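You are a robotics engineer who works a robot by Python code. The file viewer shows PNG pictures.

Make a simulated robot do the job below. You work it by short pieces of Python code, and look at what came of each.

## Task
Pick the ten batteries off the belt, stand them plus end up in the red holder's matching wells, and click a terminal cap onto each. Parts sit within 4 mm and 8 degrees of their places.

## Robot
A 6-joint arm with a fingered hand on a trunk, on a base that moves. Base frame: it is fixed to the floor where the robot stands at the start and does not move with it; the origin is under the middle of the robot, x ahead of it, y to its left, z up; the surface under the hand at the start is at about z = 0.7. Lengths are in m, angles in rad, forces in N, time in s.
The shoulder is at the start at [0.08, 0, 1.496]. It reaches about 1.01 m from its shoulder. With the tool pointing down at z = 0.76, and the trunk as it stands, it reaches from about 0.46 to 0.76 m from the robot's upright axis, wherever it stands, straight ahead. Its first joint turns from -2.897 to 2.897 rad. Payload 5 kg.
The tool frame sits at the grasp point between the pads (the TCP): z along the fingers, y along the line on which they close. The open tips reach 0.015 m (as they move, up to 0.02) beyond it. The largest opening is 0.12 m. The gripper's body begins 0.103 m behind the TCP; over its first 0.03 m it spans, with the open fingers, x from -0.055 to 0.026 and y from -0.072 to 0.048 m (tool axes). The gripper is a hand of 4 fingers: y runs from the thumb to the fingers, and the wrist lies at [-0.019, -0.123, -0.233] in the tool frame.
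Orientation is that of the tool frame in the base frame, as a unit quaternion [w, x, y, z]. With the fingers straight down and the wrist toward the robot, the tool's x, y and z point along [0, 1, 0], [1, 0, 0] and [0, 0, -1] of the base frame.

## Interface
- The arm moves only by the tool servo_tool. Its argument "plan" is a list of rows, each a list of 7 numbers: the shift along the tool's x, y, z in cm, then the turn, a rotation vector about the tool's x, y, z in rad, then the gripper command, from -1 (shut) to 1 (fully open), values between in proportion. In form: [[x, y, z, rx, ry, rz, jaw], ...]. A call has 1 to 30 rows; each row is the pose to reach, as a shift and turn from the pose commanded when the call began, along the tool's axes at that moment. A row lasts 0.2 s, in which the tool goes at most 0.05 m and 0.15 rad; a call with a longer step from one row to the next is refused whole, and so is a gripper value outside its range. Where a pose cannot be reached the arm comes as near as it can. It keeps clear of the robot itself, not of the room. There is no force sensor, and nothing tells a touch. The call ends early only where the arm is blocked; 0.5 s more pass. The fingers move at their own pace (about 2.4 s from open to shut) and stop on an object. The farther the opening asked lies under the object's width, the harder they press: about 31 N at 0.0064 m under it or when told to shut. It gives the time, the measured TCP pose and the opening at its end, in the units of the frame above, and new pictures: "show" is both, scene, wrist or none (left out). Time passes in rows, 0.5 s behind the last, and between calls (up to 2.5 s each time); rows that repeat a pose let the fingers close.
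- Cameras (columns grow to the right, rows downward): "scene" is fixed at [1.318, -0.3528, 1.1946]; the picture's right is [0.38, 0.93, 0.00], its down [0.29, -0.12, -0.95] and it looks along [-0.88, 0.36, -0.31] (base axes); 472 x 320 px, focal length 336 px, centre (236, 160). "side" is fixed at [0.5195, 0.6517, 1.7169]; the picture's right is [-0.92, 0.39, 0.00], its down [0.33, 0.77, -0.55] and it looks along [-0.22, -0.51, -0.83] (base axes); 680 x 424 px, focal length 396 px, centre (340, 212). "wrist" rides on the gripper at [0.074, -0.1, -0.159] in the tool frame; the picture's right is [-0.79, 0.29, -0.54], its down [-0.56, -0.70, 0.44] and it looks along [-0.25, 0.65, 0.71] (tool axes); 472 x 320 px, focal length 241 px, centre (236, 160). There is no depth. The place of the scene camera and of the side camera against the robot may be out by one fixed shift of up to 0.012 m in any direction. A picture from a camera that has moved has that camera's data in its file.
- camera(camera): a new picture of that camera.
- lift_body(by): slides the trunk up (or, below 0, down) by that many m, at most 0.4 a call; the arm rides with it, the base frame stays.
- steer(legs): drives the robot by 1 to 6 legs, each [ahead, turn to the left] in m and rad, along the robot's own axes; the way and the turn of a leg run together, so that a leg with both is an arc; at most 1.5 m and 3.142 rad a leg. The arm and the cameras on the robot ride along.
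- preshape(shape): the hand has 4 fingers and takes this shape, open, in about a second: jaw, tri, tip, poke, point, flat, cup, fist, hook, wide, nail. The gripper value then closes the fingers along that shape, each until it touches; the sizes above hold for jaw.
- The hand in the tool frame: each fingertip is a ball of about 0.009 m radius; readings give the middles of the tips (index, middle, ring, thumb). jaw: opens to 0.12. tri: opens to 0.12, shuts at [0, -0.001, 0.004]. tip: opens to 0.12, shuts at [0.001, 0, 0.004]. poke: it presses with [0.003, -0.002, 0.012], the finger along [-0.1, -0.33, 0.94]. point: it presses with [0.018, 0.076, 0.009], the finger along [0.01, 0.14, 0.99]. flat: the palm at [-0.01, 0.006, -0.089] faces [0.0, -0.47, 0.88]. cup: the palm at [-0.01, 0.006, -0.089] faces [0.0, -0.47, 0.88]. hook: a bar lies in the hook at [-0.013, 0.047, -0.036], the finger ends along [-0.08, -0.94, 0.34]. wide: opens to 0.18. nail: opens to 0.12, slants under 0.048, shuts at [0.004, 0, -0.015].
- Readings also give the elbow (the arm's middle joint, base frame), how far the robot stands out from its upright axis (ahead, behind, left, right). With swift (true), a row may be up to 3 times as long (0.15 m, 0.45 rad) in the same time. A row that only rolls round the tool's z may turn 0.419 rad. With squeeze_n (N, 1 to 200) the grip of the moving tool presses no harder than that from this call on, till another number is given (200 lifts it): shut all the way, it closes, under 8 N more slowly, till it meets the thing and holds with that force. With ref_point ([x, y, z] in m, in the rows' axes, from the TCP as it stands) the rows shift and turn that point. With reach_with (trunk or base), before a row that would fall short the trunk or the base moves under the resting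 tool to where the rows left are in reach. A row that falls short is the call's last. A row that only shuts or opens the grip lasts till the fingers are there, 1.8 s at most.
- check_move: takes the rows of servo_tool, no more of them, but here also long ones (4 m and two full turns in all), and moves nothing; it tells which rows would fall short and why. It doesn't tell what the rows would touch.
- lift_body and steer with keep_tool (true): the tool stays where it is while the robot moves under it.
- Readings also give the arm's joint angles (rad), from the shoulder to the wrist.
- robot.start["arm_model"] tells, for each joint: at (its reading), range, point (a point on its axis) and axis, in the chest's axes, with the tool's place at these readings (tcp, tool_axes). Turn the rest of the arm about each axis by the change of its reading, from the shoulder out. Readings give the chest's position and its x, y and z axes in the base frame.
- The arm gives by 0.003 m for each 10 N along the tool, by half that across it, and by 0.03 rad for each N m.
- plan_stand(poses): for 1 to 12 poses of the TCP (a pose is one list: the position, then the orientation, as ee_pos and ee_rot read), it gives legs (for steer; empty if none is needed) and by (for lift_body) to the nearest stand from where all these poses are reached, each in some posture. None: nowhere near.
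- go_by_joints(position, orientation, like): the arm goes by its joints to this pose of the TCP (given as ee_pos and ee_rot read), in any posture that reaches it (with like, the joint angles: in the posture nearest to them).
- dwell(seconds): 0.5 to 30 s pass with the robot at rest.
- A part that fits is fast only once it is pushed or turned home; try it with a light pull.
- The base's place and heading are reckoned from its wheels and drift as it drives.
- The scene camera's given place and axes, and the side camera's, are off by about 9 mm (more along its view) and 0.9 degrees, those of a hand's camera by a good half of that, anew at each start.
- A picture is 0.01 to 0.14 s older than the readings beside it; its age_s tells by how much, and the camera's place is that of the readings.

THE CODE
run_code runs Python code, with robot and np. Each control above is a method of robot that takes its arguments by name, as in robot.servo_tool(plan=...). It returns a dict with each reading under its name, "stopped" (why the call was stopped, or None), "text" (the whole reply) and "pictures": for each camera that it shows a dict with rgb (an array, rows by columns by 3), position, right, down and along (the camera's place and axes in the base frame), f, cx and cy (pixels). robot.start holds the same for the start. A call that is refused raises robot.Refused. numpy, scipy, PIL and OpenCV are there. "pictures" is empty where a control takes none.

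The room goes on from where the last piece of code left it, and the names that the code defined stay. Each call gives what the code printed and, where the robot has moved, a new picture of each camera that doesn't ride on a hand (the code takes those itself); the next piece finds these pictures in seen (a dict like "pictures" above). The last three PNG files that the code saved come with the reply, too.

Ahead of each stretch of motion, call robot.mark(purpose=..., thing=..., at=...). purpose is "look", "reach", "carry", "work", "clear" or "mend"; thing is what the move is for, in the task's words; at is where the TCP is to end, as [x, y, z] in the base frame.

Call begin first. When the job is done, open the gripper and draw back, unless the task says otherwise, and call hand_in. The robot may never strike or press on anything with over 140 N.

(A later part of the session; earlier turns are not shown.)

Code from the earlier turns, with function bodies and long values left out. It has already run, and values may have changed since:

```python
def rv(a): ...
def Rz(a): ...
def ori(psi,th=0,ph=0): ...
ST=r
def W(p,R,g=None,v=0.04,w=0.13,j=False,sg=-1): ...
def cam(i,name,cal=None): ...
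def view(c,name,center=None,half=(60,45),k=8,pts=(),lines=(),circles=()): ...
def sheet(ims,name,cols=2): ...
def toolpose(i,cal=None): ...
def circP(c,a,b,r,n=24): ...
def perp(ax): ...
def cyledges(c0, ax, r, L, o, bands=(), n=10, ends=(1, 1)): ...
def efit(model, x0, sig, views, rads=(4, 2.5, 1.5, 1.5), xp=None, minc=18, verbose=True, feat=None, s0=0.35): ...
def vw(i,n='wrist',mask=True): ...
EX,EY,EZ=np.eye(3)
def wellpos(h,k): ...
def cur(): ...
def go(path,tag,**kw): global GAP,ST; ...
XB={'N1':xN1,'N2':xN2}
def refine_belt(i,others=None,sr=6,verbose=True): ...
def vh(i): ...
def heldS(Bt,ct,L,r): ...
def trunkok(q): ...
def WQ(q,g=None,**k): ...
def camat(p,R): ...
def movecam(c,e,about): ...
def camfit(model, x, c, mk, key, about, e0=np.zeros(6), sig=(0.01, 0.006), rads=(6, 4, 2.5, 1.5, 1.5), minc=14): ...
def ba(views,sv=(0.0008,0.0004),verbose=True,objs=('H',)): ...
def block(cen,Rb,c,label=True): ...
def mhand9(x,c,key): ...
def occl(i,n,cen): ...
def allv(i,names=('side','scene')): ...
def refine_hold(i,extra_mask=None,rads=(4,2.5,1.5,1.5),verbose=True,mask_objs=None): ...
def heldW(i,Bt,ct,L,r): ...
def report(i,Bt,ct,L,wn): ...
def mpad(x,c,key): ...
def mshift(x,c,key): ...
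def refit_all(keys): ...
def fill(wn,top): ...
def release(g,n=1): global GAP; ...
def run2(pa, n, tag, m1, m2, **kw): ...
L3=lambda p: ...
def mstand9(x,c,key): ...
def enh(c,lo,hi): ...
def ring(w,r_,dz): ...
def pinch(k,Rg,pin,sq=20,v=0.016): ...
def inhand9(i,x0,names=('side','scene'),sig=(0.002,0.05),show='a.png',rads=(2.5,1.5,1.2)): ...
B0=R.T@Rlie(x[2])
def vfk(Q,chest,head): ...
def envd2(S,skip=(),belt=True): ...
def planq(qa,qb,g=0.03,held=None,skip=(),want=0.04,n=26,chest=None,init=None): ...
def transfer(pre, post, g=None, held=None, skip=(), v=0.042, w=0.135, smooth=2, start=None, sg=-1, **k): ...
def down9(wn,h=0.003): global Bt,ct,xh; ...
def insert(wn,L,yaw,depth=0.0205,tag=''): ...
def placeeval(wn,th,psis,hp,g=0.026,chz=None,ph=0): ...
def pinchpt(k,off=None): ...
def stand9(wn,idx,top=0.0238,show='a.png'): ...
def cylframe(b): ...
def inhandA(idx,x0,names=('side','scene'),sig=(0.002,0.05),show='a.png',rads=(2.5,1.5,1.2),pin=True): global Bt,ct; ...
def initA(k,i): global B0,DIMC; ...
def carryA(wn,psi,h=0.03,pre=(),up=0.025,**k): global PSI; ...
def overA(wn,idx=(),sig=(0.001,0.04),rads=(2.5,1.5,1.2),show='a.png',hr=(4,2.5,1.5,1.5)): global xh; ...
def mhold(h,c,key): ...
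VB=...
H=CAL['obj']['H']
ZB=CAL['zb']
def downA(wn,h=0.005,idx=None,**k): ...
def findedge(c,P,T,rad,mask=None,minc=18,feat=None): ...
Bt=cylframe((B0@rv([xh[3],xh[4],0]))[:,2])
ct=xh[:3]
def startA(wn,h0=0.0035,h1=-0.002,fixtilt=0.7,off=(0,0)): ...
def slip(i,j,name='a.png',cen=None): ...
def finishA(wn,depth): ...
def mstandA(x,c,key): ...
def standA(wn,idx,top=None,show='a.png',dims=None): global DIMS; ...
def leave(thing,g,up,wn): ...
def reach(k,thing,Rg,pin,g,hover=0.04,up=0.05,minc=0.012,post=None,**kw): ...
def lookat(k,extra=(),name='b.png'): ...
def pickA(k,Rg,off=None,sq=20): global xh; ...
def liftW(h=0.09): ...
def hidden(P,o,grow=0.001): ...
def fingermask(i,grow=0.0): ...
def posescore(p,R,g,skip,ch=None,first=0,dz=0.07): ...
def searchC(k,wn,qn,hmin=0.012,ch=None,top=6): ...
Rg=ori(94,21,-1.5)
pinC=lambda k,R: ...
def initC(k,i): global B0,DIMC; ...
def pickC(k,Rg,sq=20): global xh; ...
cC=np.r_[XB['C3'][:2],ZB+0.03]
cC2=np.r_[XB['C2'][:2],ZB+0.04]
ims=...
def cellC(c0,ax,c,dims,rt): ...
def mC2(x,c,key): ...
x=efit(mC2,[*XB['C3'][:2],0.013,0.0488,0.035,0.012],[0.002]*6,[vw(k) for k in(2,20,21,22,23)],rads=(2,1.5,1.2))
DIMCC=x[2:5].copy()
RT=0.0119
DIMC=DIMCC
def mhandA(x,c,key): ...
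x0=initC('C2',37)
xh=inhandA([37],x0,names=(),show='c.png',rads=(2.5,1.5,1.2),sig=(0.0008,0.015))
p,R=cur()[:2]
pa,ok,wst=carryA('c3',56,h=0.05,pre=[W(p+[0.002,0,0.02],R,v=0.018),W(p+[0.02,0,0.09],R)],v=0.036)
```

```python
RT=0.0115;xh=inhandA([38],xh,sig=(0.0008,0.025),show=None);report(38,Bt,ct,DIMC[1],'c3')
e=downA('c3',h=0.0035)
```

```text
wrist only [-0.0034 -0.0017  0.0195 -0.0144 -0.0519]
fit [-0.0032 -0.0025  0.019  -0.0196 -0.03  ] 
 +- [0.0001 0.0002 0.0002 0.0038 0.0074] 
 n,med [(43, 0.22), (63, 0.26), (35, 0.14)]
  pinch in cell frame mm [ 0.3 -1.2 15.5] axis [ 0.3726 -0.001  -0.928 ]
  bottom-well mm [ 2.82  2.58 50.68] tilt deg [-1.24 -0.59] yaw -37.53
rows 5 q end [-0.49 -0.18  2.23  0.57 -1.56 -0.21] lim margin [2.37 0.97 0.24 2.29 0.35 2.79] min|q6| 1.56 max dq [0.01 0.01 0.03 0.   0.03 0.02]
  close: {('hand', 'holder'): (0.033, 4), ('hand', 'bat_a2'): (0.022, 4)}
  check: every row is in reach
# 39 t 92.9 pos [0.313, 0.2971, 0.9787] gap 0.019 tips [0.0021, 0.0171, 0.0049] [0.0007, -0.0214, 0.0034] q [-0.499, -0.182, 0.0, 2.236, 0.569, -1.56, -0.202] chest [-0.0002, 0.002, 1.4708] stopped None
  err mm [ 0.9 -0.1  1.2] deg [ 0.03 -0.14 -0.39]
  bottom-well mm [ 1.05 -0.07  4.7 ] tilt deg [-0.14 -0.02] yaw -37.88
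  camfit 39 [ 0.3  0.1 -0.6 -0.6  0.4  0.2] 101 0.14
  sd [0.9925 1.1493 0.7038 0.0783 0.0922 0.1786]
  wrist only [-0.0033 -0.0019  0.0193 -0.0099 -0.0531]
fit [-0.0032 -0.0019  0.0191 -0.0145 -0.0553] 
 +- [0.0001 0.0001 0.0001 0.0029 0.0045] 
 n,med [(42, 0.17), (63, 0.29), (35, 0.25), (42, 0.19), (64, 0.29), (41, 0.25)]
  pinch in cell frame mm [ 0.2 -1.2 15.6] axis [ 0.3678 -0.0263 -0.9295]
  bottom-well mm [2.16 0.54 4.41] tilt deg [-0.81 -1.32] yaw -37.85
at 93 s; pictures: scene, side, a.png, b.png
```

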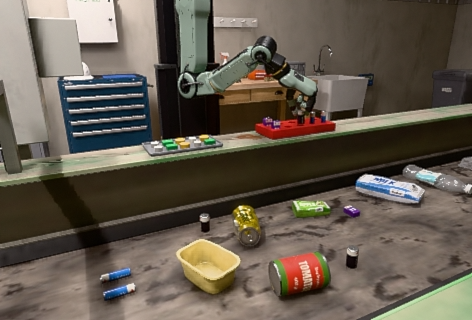

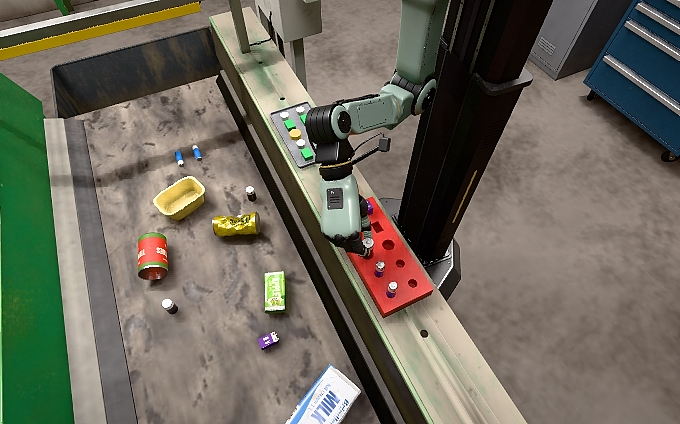

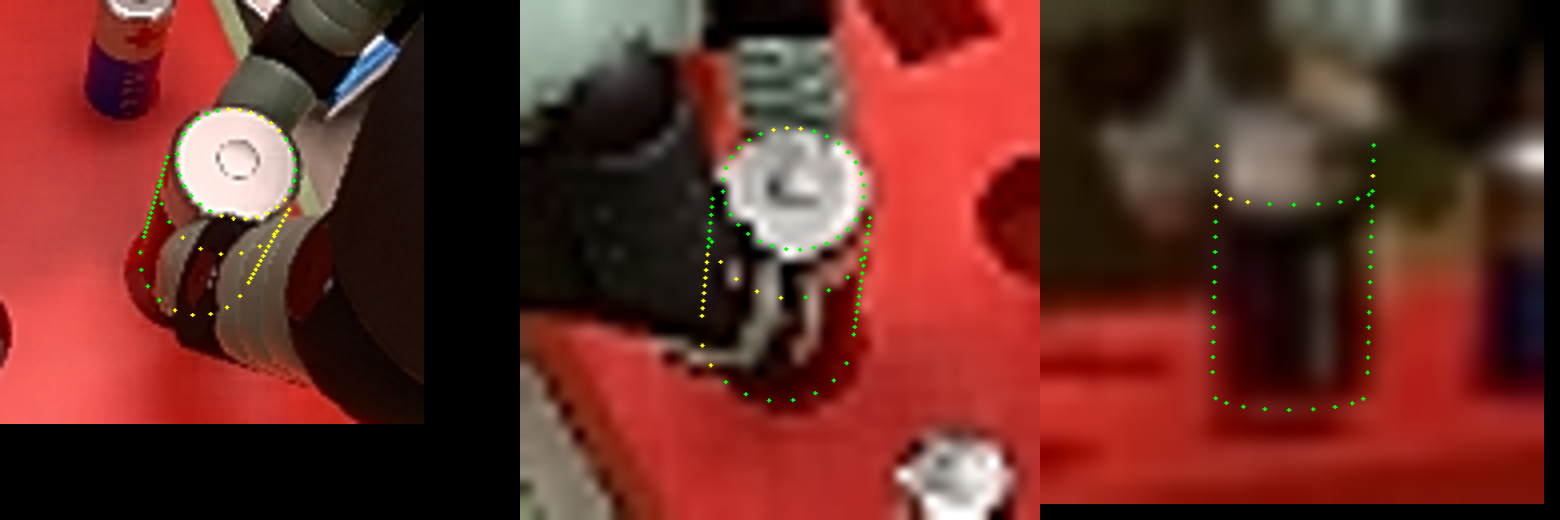

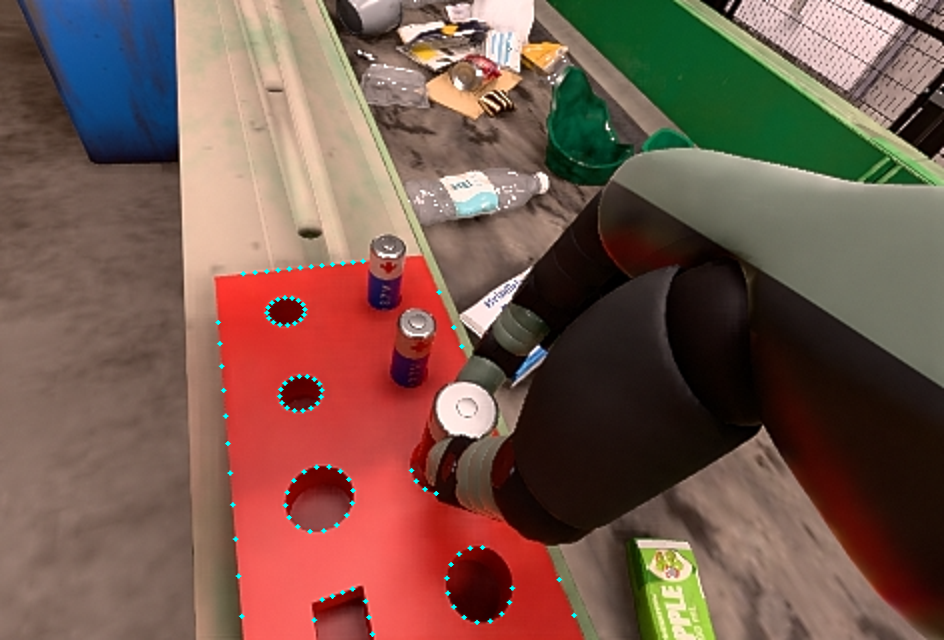

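```python
for nm,vs in(('w37',[vh(37)]),('w38',[vh(38)]),('w38+sc38',[vh(38),allv(38)[2]]),('w38+sd38',[vh(38),allv(38)[1]]),('w38+sc39',[vh(38),allv(39)[2]]),('all38',allv(38)),('38+sc39',allv(38)+[allv(39)[2]])):
    x=efit(mhandA,xh,[0.002]*3+[0.06]*2,vs,rads=(1.5,1.2,1.2,1.2),minc=10,verbose=False);print(nm,x,end='');report(39,cylframe((B0@rv([x[3],x[4],0]))[:,2]),x[:3],DIMC[1],'c3')
ims=[]
for k in(37,38,39):
    c=dict(cam(k,'wrist'));c['rgb']=np.clip(255*(c['rgb']/255.)**0.6,0,255).astype(np.uint8);P,T,K=mhandA(xh,c,k);ims.append(view(c,None,(226,220),(26,34),11,pts=P[K]))
sheet(ims,'a.png',3)
```

```text
w37 [-0.003  -0.0021  0.0188 -0.0097 -0.0631]  bottom-well mm [1.98 0.67 4.72] tilt deg [-0.86 -1.84] yaw -37.86
w38 [-0.0035 -0.0014  0.0199 -0.0121 -0.0571]  bottom-well mm [2.47 1.04 3.53] tilt deg [-0.76 -1.49] yaw -37.85
w38+sc38 [-0.003  -0.0025  0.0182 -0.0144 -0.0536]  bottom-well mm [ 1.88 -0.04  5.26] tilt deg [-0.74 -1.25] yaw -37.85
w38+sd38 [-0.0034 -0.0017  0.0194 -0.0155 -0.0545]  bottom-well mm [2.33 0.67 4.01] tilt deg [-0.82 -1.25] yaw -37.85
w38+sc39 [-0.0031 -0.0019  0.0186 -0.0102 -0.0661]  bottom-well mm [2.25 0.79 4.88] tilt deg [-0.99 -1.96] yaw -37.86
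all38 [-0.0032 -0.0023  0.0188 -0.0186 -0.043 ]  bottom-well mm [ 1.88 -0.12  4.67] tilt deg [-0.56 -0.62] yaw -37.84
38+sc39 [-0.0031 -0.0021  0.0188 -0.0177 -0.0526]  bottom-well mm [2.13 0.29 4.73] tilt deg [-0.86 -1.09] yaw -37.84
at 93 s; pictures: a.png
```

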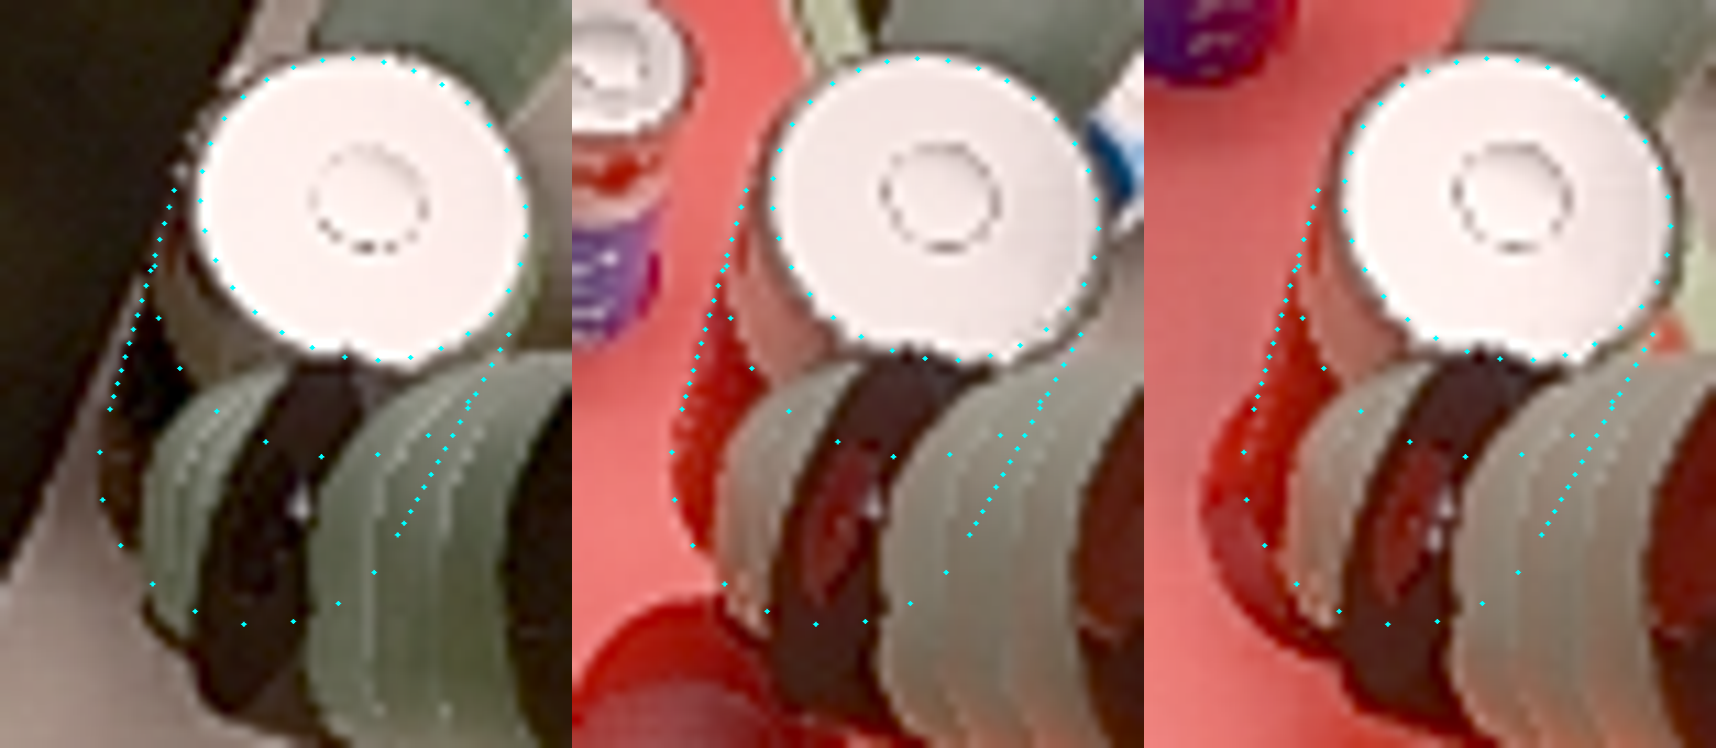

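```python
i=startA('c3',h0=0.003,h1=-0.0035,fixtilt=0.8);ob=refine_hold(i,mask_objs=heldW(i,Bt,ct,DIMC[1],DIMC[0]+0.004),rads=(2.5,1.5,1.5));report(i,Bt,ct,DIMC[1],'c3');slip(i-1,i)
```

```text
# 40 t 94.0 pos [0.3104, 0.2967, 0.9697] gap 0.019 tips [0.0021, 0.0171, 0.0049] [0.0007, -0.0214, 0.0034] q [-0.517, -0.18, 0.0, 2.218, 0.548, -1.557, -0.195] chest [-0.0005, 0.002, 1.4708] stopped None
  err mm [-1.3  1.2 -0.3] deg [-0.12 -0.03  0.09]
  bottom-well mm [-1.16  1.18 -3.82] tilt deg [-0.19 -0.14] yaw -37.75
  camfit 40 [ 0.2  0.2  0.2 -0.1  0.5  0.6] 96 0.14
  bottom-well mm [-1.09  0.66 -4.39] tilt deg [-0.2  -0.13] yaw -37.77
at 94 s; pictures: scene, side, a.png
```

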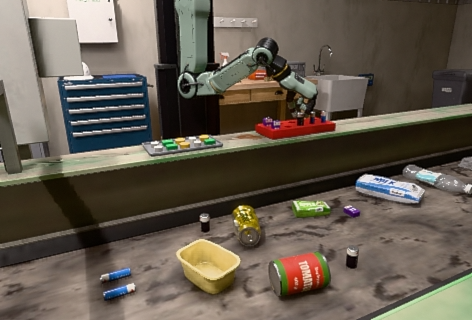

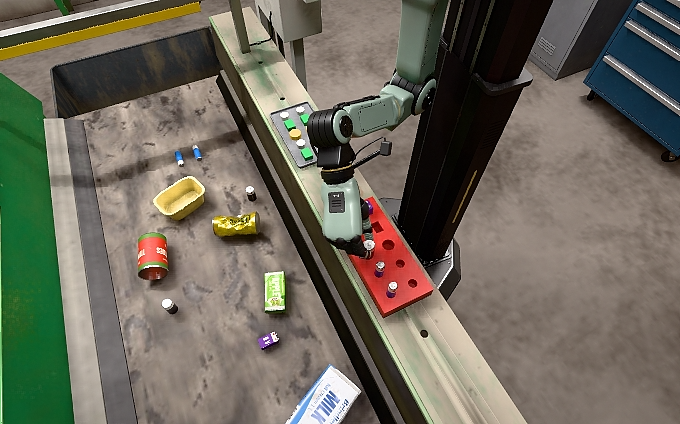

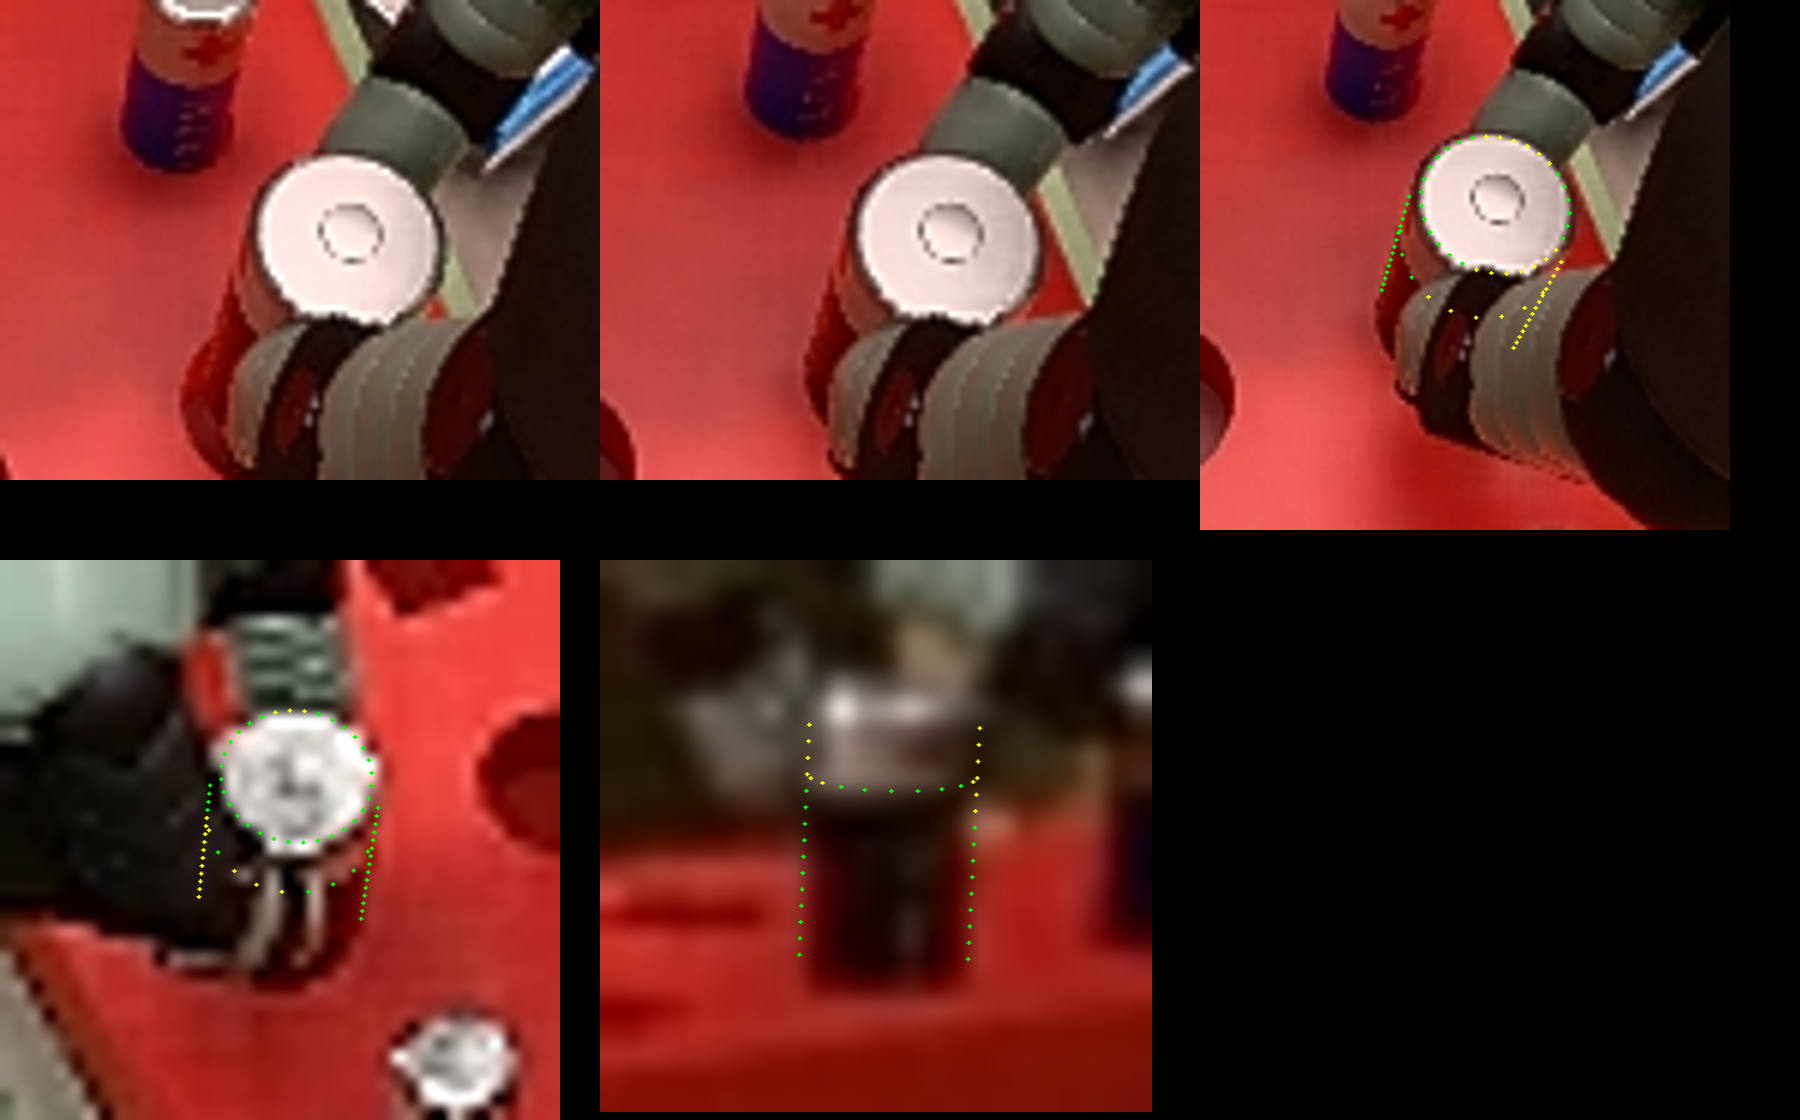

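```python
i=finishA('c3',0.0208);fill('c3',0.029)
i=leave('black cell',0.036,0.045,'c3')
def mstandA(x,c,key):
    ax=rv([x[3],x[4],0])@EZ;c0=np.array(x[:3])-ax*DIMS[1]
    P,T,K=cyledges(c0,ax,DIMS[0],DIMS[1],c['position'],bands=(DIMS[2],),n=16) if DIMS[0]<0.01 else cellC(c0,ax,c,DIMS,RT)
    return P,T,K&(P[:,2]>H[2]+0.002)
standA('c3',[i])
Rg=ori(-52,-20,0)
pb=reach('C1','black cell',Rg,pinC('C1',Rg),0.044,hover=0.045,up=0.06)
if pb is None: lookat('C1')
```

```text
# 41 t 95.3 pos [0.3106, 0.2961, 0.9532] gap 0.0189 tips [0.0021, 0.0171, 0.0049] [0.0007, -0.0214, 0.0034] q [-0.511, -0.192, 0.0, 2.18, 0.552, -1.517, -0.227] chest [-0.0004, 0.002, 1.4708] stopped None
  err mm [-0.6 -0.2  0.8] deg [ 0.06 -0.12 -0.  ]
  bottom-well mm [ -0.55  -0.16 -19.99] tilt deg [-0.19 -0.09] yaw -37.77
rows 4 q end [-0.51 -0.15  2.28  0.55 -1.64 -0.15] lim margin [2.36 0.96 0.28 2.31 0.36 2.77] min|q6| 1.52 max dq [0.   0.02 0.05 0.   0.07 0.04]
  close: {('hand', 'holder'): (0.009, 0), ('hand', 'bat_a2'): (0.018, 1)}
  check: every row is in reach
# 42 t 97.3 pos [0.3113, 0.2964, 0.9994] gap 0.0361 tips [0.0002, 0.0277, 0.0047] [-0.0002, -0.028, 0.0036] q [-0.513, -0.148, 0.0, 2.283, 0.548, -1.641, -0.147] chest [-0.0004, 0.002, 1.4708] stopped None
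  err mm [0.4 0.4 0.9] deg [-0.01 -0.13 -0.12]
  camfit 42 [ 0.1 -0.  -0.4 -0.3  0.1  0.7] 99 0.14
c3 top-well mm [-0.8 -1.1 26.6] tilt [0.9 0.7]
rows 19 q end [-0.02  0.03  1.5  -0.71 -1.4   0.89] lim margin [2.37 1.01 0.27 2.15 0.24 2.12] min|q6| 1.4 max dq [0.04 0.02 0.09 0.09 0.06 0.09]
  close: {('hand', 'bat_a2'): (0.034, 0), ('hand', 'bat_c3'): (0.03, 0)}
  check: every row is in reach
# 43 t 101.3 pos [0.4986, -0.1237, 0.7857] gap 0.0424 tips [-0.0005, 0.0304, 0.0053] [0.0001, -0.0316, 0.003] q [-0.026, 0.037, 0.0, 1.492, -0.714, -1.401, 0.89] chest [-0.0005, 0.0018, 1.4708] stopped None
  err mm [ 1.   1.2 -2.5] deg [-0.01  0.32  0.25]
  belt refine 43 11 [ 0.09  0.12 -0.24 -0.3  -0.06 -0.09]
fit [ 0.4972 -0.1264  0.0128  0.0484  0.035 ] 
 +- [0.0001 0.0001 0.     0.     0.    ] 
 n,med [(53, 0.36), (56, 0.22), (56, 0.44)]
[ 0.4967 -0.1255  0.0128  0.0484  0.035 ]
at 101 s; pictures: scene, side, a.png, b.png
```

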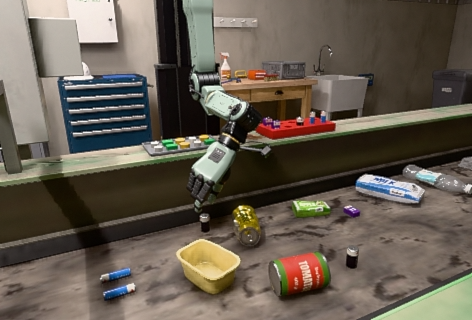

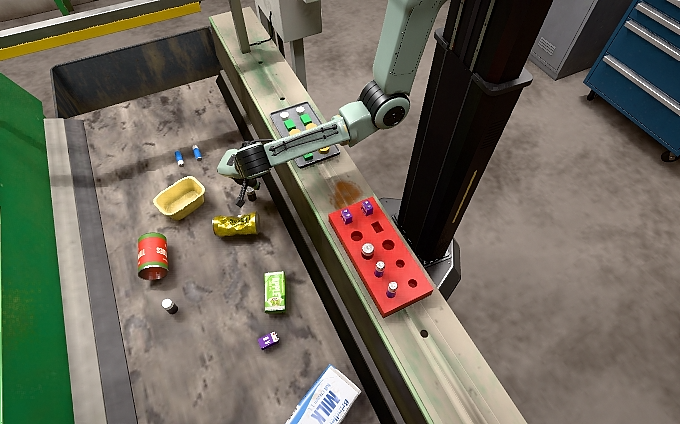

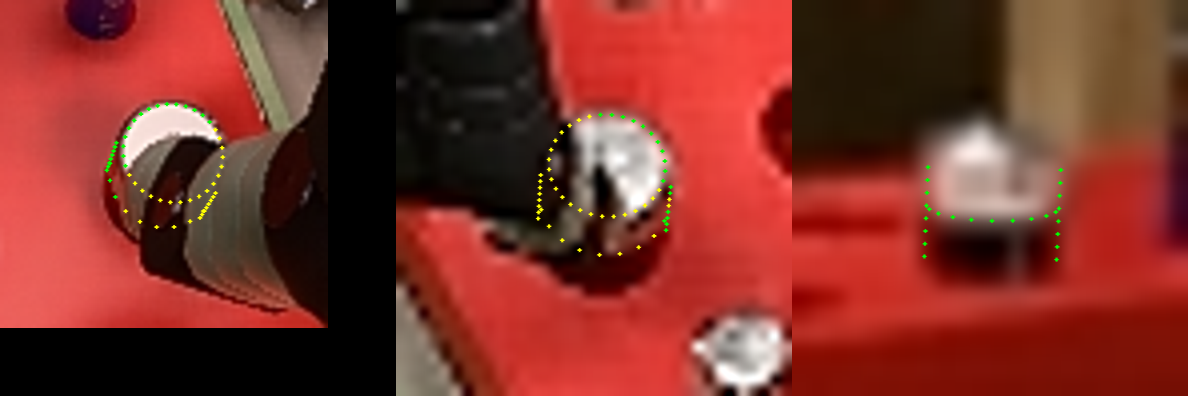

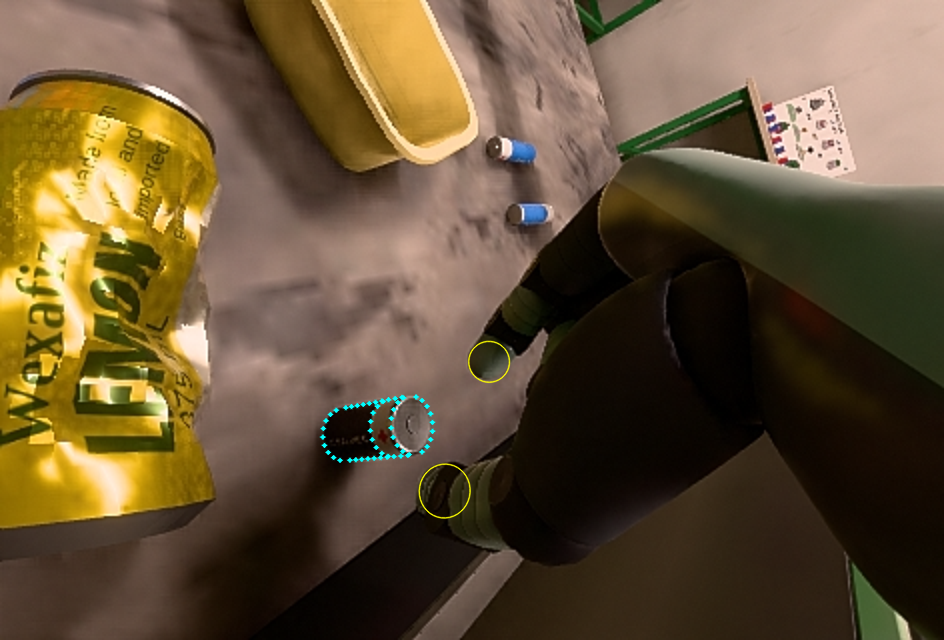

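```python
i=pickC('C1',Rg)
if 0.016<ST['finger_gap']<0.028:
    p,R=cur()[:2];pa,ok,wst=carryA('c1',24,h=0.05,pre=[W(p+[0,0,0.02],R,v=0.018),W(p+[0.005,0,0.08],R)],v=0.038)
    if ok and min(v[0] for k,v in wst.items())>0.012:
        robot.mark(purpose='carry',thing='black cell',at=L3(wellpos(H,'c1')+[0,0,0.02]));go(pa,'C1c');overA('c1',rads=(2.5,1.5,1.2,1.2),sig=(0.001,0.05))
```

```text
rows 5 q end [-0.02  0.06  1.33 -0.73 -1.29  0.98] lim margin [2.84 1.19 1.1  2.13 0.62 2.02] min|q6| 1.29 max dq [0.   0.01 0.05 0.01 0.03 0.03]
  close: {('hand', 'skirt'): (0.028, 4), ('arm', 'tray'): (0.026, 4)}
  check: every row is in reach
# 44 t 104.3 pos [0.4982, -0.1259, 0.7439] gap 0.0201 tips [0.0022, 0.0156, 0.0049] [-0.0005, -0.0223, 0.0032] q [-0.021, 0.061, 0.0, 1.337, -0.733, -1.304, 0.981] chest [-0.0004, 0.0018, 1.4708] stopped None
  err mm [-0.9  0.5  0.4] deg [ 0.13  0.23 -0.25]
no belt matches
[0.0059 0.0005 0.0183 0.     0.    ]
  wrist only [ 0.0063 -0.0011  0.0185 -0.0078 -0.009 ]
fit [ 0.0064 -0.0013  0.0181 -0.0092 -0.0125] 
 +- [0.0001 0.0002 0.0002 0.0057 0.0063] 
 n,med [(44, 0.2), (52, 0.33)]
  pinch in cell frame mm [-1.8 -0.5 15.1] axis [-0.3351 -0.0168 -0.942 ]
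rows 19 q end [-1.2  -0.13  2.41 -0.69 -1.89  0.3 ] lim margin [1.67 1.02 0.13 2.12 0.06 2.03] min|q6| 1.3 max dq [0.09 0.03 0.11 0.02 0.07 0.07]
  close: {('hand', 'skirt'): (0.034, 0), ('arm', 'tray'): (0.03, 0)}
  check: every row is in reach
# 45 t 108.4 pos [0.3103, 0.2449, 1.0225] gap 0.0199 tips [0.0022, 0.0156, 0.0049] [-0.0005, -0.0223, 0.0032] q [-1.211, -0.136, 0.0, 2.405, -0.702, -1.894, 0.316] chest [-0.0005, 0.0019, 1.4708] stopped None
  err mm [-2.4 -0.9 -0.6] deg [ 0.03 -0.33 -0.18]
  bottom-well mm [-2.24 -0.72 49.35] tilt deg [-0.33 -0.01] yaw -69.68
  camfit 45 [ 0.2  0.6 -0.8 -0.4  0.4 -0.6] 143 0.2
  sd [0.9066 1.0637 0.6395 0.1113 0.1167 0.1387]
  wrist only [ 0.0065 -0.0012  0.0184 -0.014  -0.0176]
fit [ 0.0066 -0.0013  0.0182 -0.0175 -0.0137] 
 +- [0.0001 0.0002 0.0003 0.0048 0.0056] 
 n,med [(48, 0.16), (15, 0.25), (42, 0.31)]
  pinch in cell frame mm [-1.8 -0.8 15.3] axis [-0.3272 -0.018  -0.9448]
  bottom-well mm [-1.81 -1.23 49.86] tilt deg [-0.6   0.43] yaw -69.62
at 108 s; pictures: scene, side, c.png, a.png, b.png
```

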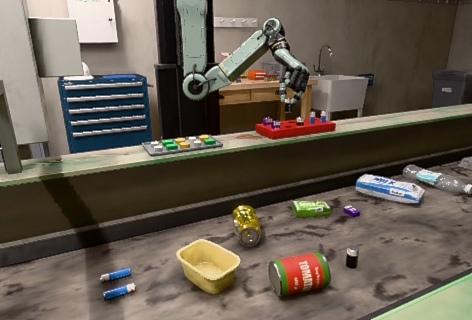

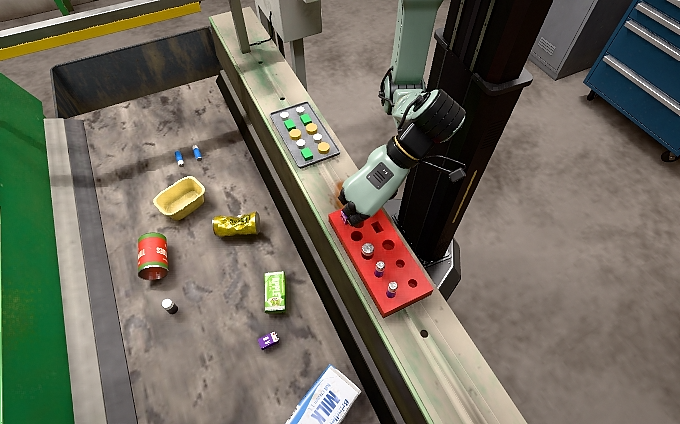

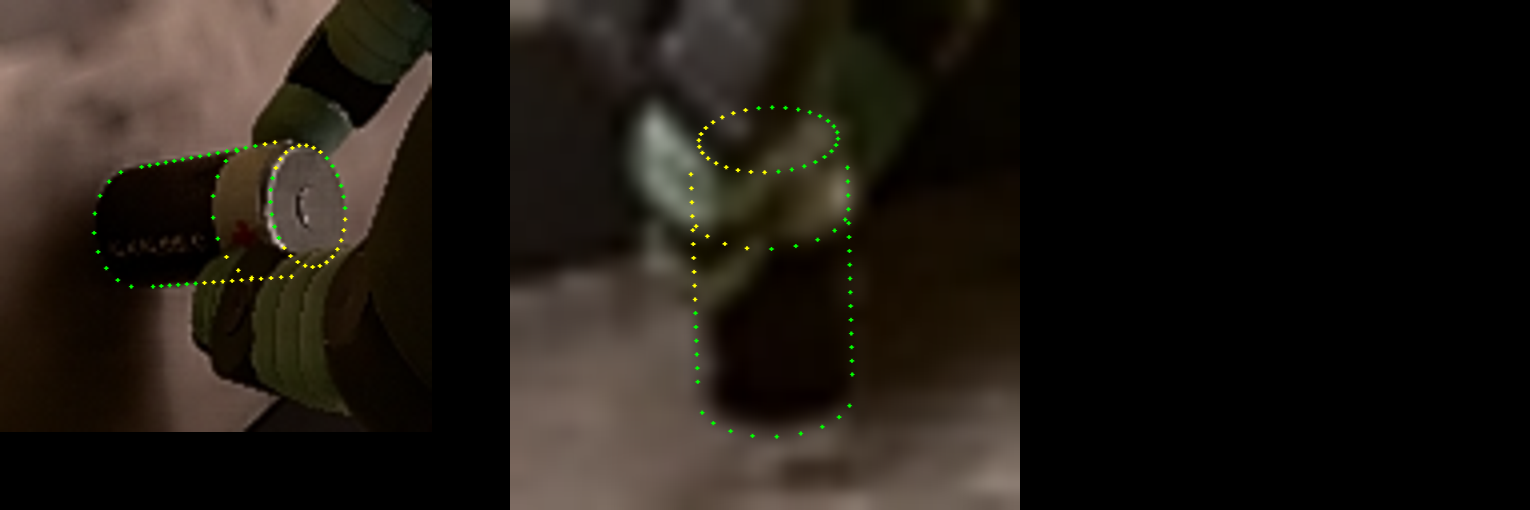

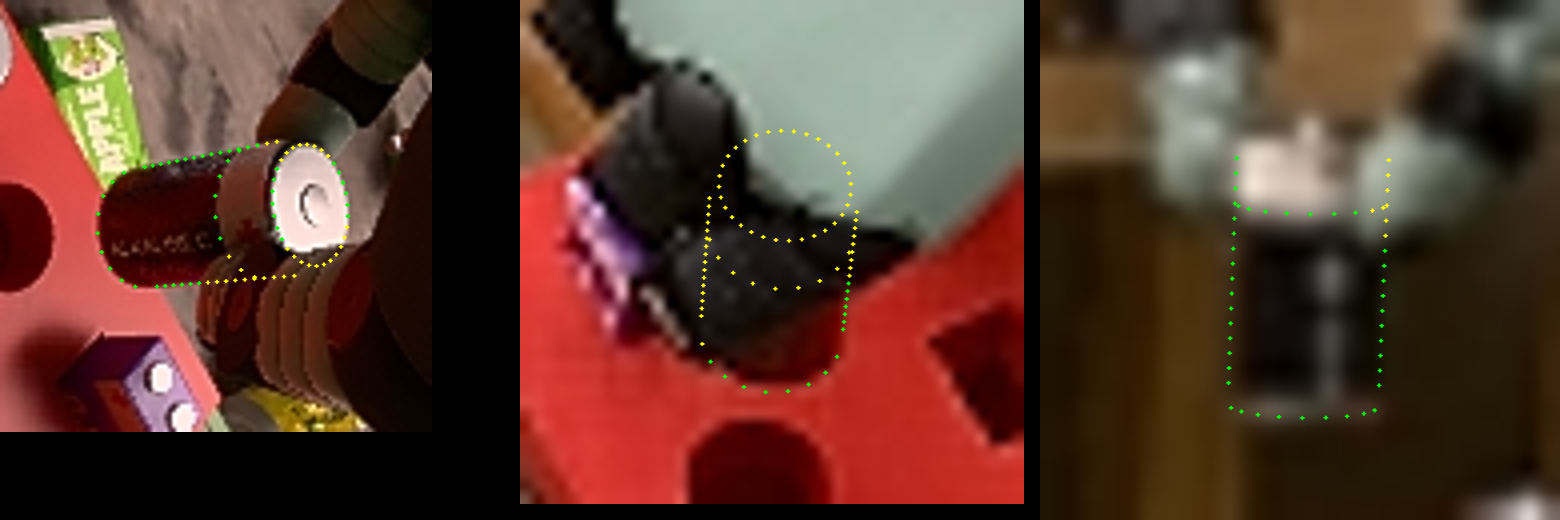

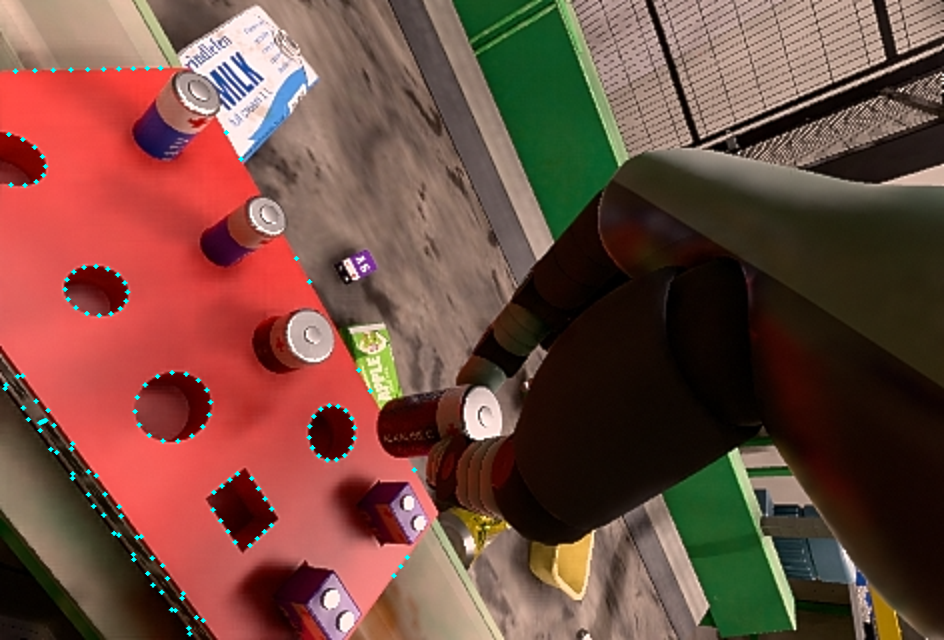

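```python
_mh2=mhold
def mhold(h,c,key):
    P,T,K=_mh2(h,c,key)
    if c['f']<300:
        v=c['position']-P;g=-(v@Rz(h[3])[:,0])/np.linalg.norm(v,axis=1);side=(P[:,2]<h[2]-0.002)&((P-h[:3])@Rz(h[3])[:,0]<-h[4]+0.001)&(np.abs(T[:,2])<0.5)
        side[-22:]=True;K=K&~(side&(g<0.3))
    return P,T,K
e=downA('c1',h=0.0035)
if np.hypot(*e[:2])<0.0025:
    i=startA('c1',h0=0.003,h1=-0.0035,fixtilt=0.8);ob=refine_hold(i,mask_objs=heldW(i,Bt,ct,DIMC[1],DIMC[0]+0.004),rads=(2.5,1.5,1.5));report(i,Bt,ct,DIMC[1],'c1');slip(i-1,i,'c.png')
```

```text
rows 5 q end [-1.19 -0.2   2.31 -0.65 -1.76  0.41] lim margin [1.66 0.95 0.17 2.17 0.14 2.59] min|q6| 1.76 max dq [0.01 0.02 0.03 0.02 0.04 0.03]
  close: {('hand', 'holder'): (0.033, 4), ('hand', 'bat_n1'): (0.03, 4), ('hand', 'bat_c3'): (0.033, 4)}
  check: every row is in reach
# 46 t 109.9 pos [0.31, 0.2456, 0.9777] gap 0.0199 tips [0.0022, 0.0156, 0.0049] [-0.0005, -0.0223, 0.0032] q [-1.189, -0.197, 0.0, 2.313, -0.648, -1.766, 0.403] chest [-0.0006, 0.0018, 1.4708] stopped None
  err mm [-1.3 -0.3  0.5] deg [-0.15  0.38  0.32]
  bottom-well mm [-1.65 -0.34  4.  ] tilt deg [0.39 0.13] yaw -69.17
  camfit 46 [ 0.3  0.4  0.1 -0.9  0.4  0.3] 84 0.22
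  sd [0.8906 1.0925 0.6756 0.0791 0.0848 0.1353]
  wrist only [ 0.0065 -0.0012  0.0184 -0.0184 -0.0171]
fit [ 0.0065 -0.0013  0.0183 -0.0186 -0.0141] 
 +- [0.0001 0.0001 0.0002 0.0035 0.0042] 
 n,med [(48, 0.14), (15, 0.28), (42, 0.3), (48, 0.24), (10, 0.77), (40, 0.14)]
  pinch in cell frame mm [-1.8 -0.7 15.3] axis [-0.3262 -0.0183 -0.9451]
  bottom-well mm [-0.74 -0.82  3.69] tilt deg [0.33 0.19] yaw -69.17
# 47 t 111.1 pos [0.3124, 0.2455, 0.9689] gap 0.0199 tips [0.0022, 0.0156, 0.0049] [-0.0005, -0.0223, 0.0032] q [-1.196, -0.209, 0.0, 2.292, -0.653, -1.733, 0.429] chest [-0.0005, 0.0019, 1.4708] stopped None
  err mm [-0.1  0.1 -1.6] deg [ 0.05 -0.31  0.03]
  bottom-well mm [ 0.15  0.1  -5.14] tilt deg [-0.25  0.01] yaw -69.14
  camfit 47 [-0.3  0.2  0.6 -0.5 -0.5 -0.1] 77 0.22
  bottom-well mm [ 0.67  0.54 -5.06] tilt deg [-0.26 -0.01] yaw -69.18
at 111 s; pictures: scene, side, a.png, b.png, c.png
```

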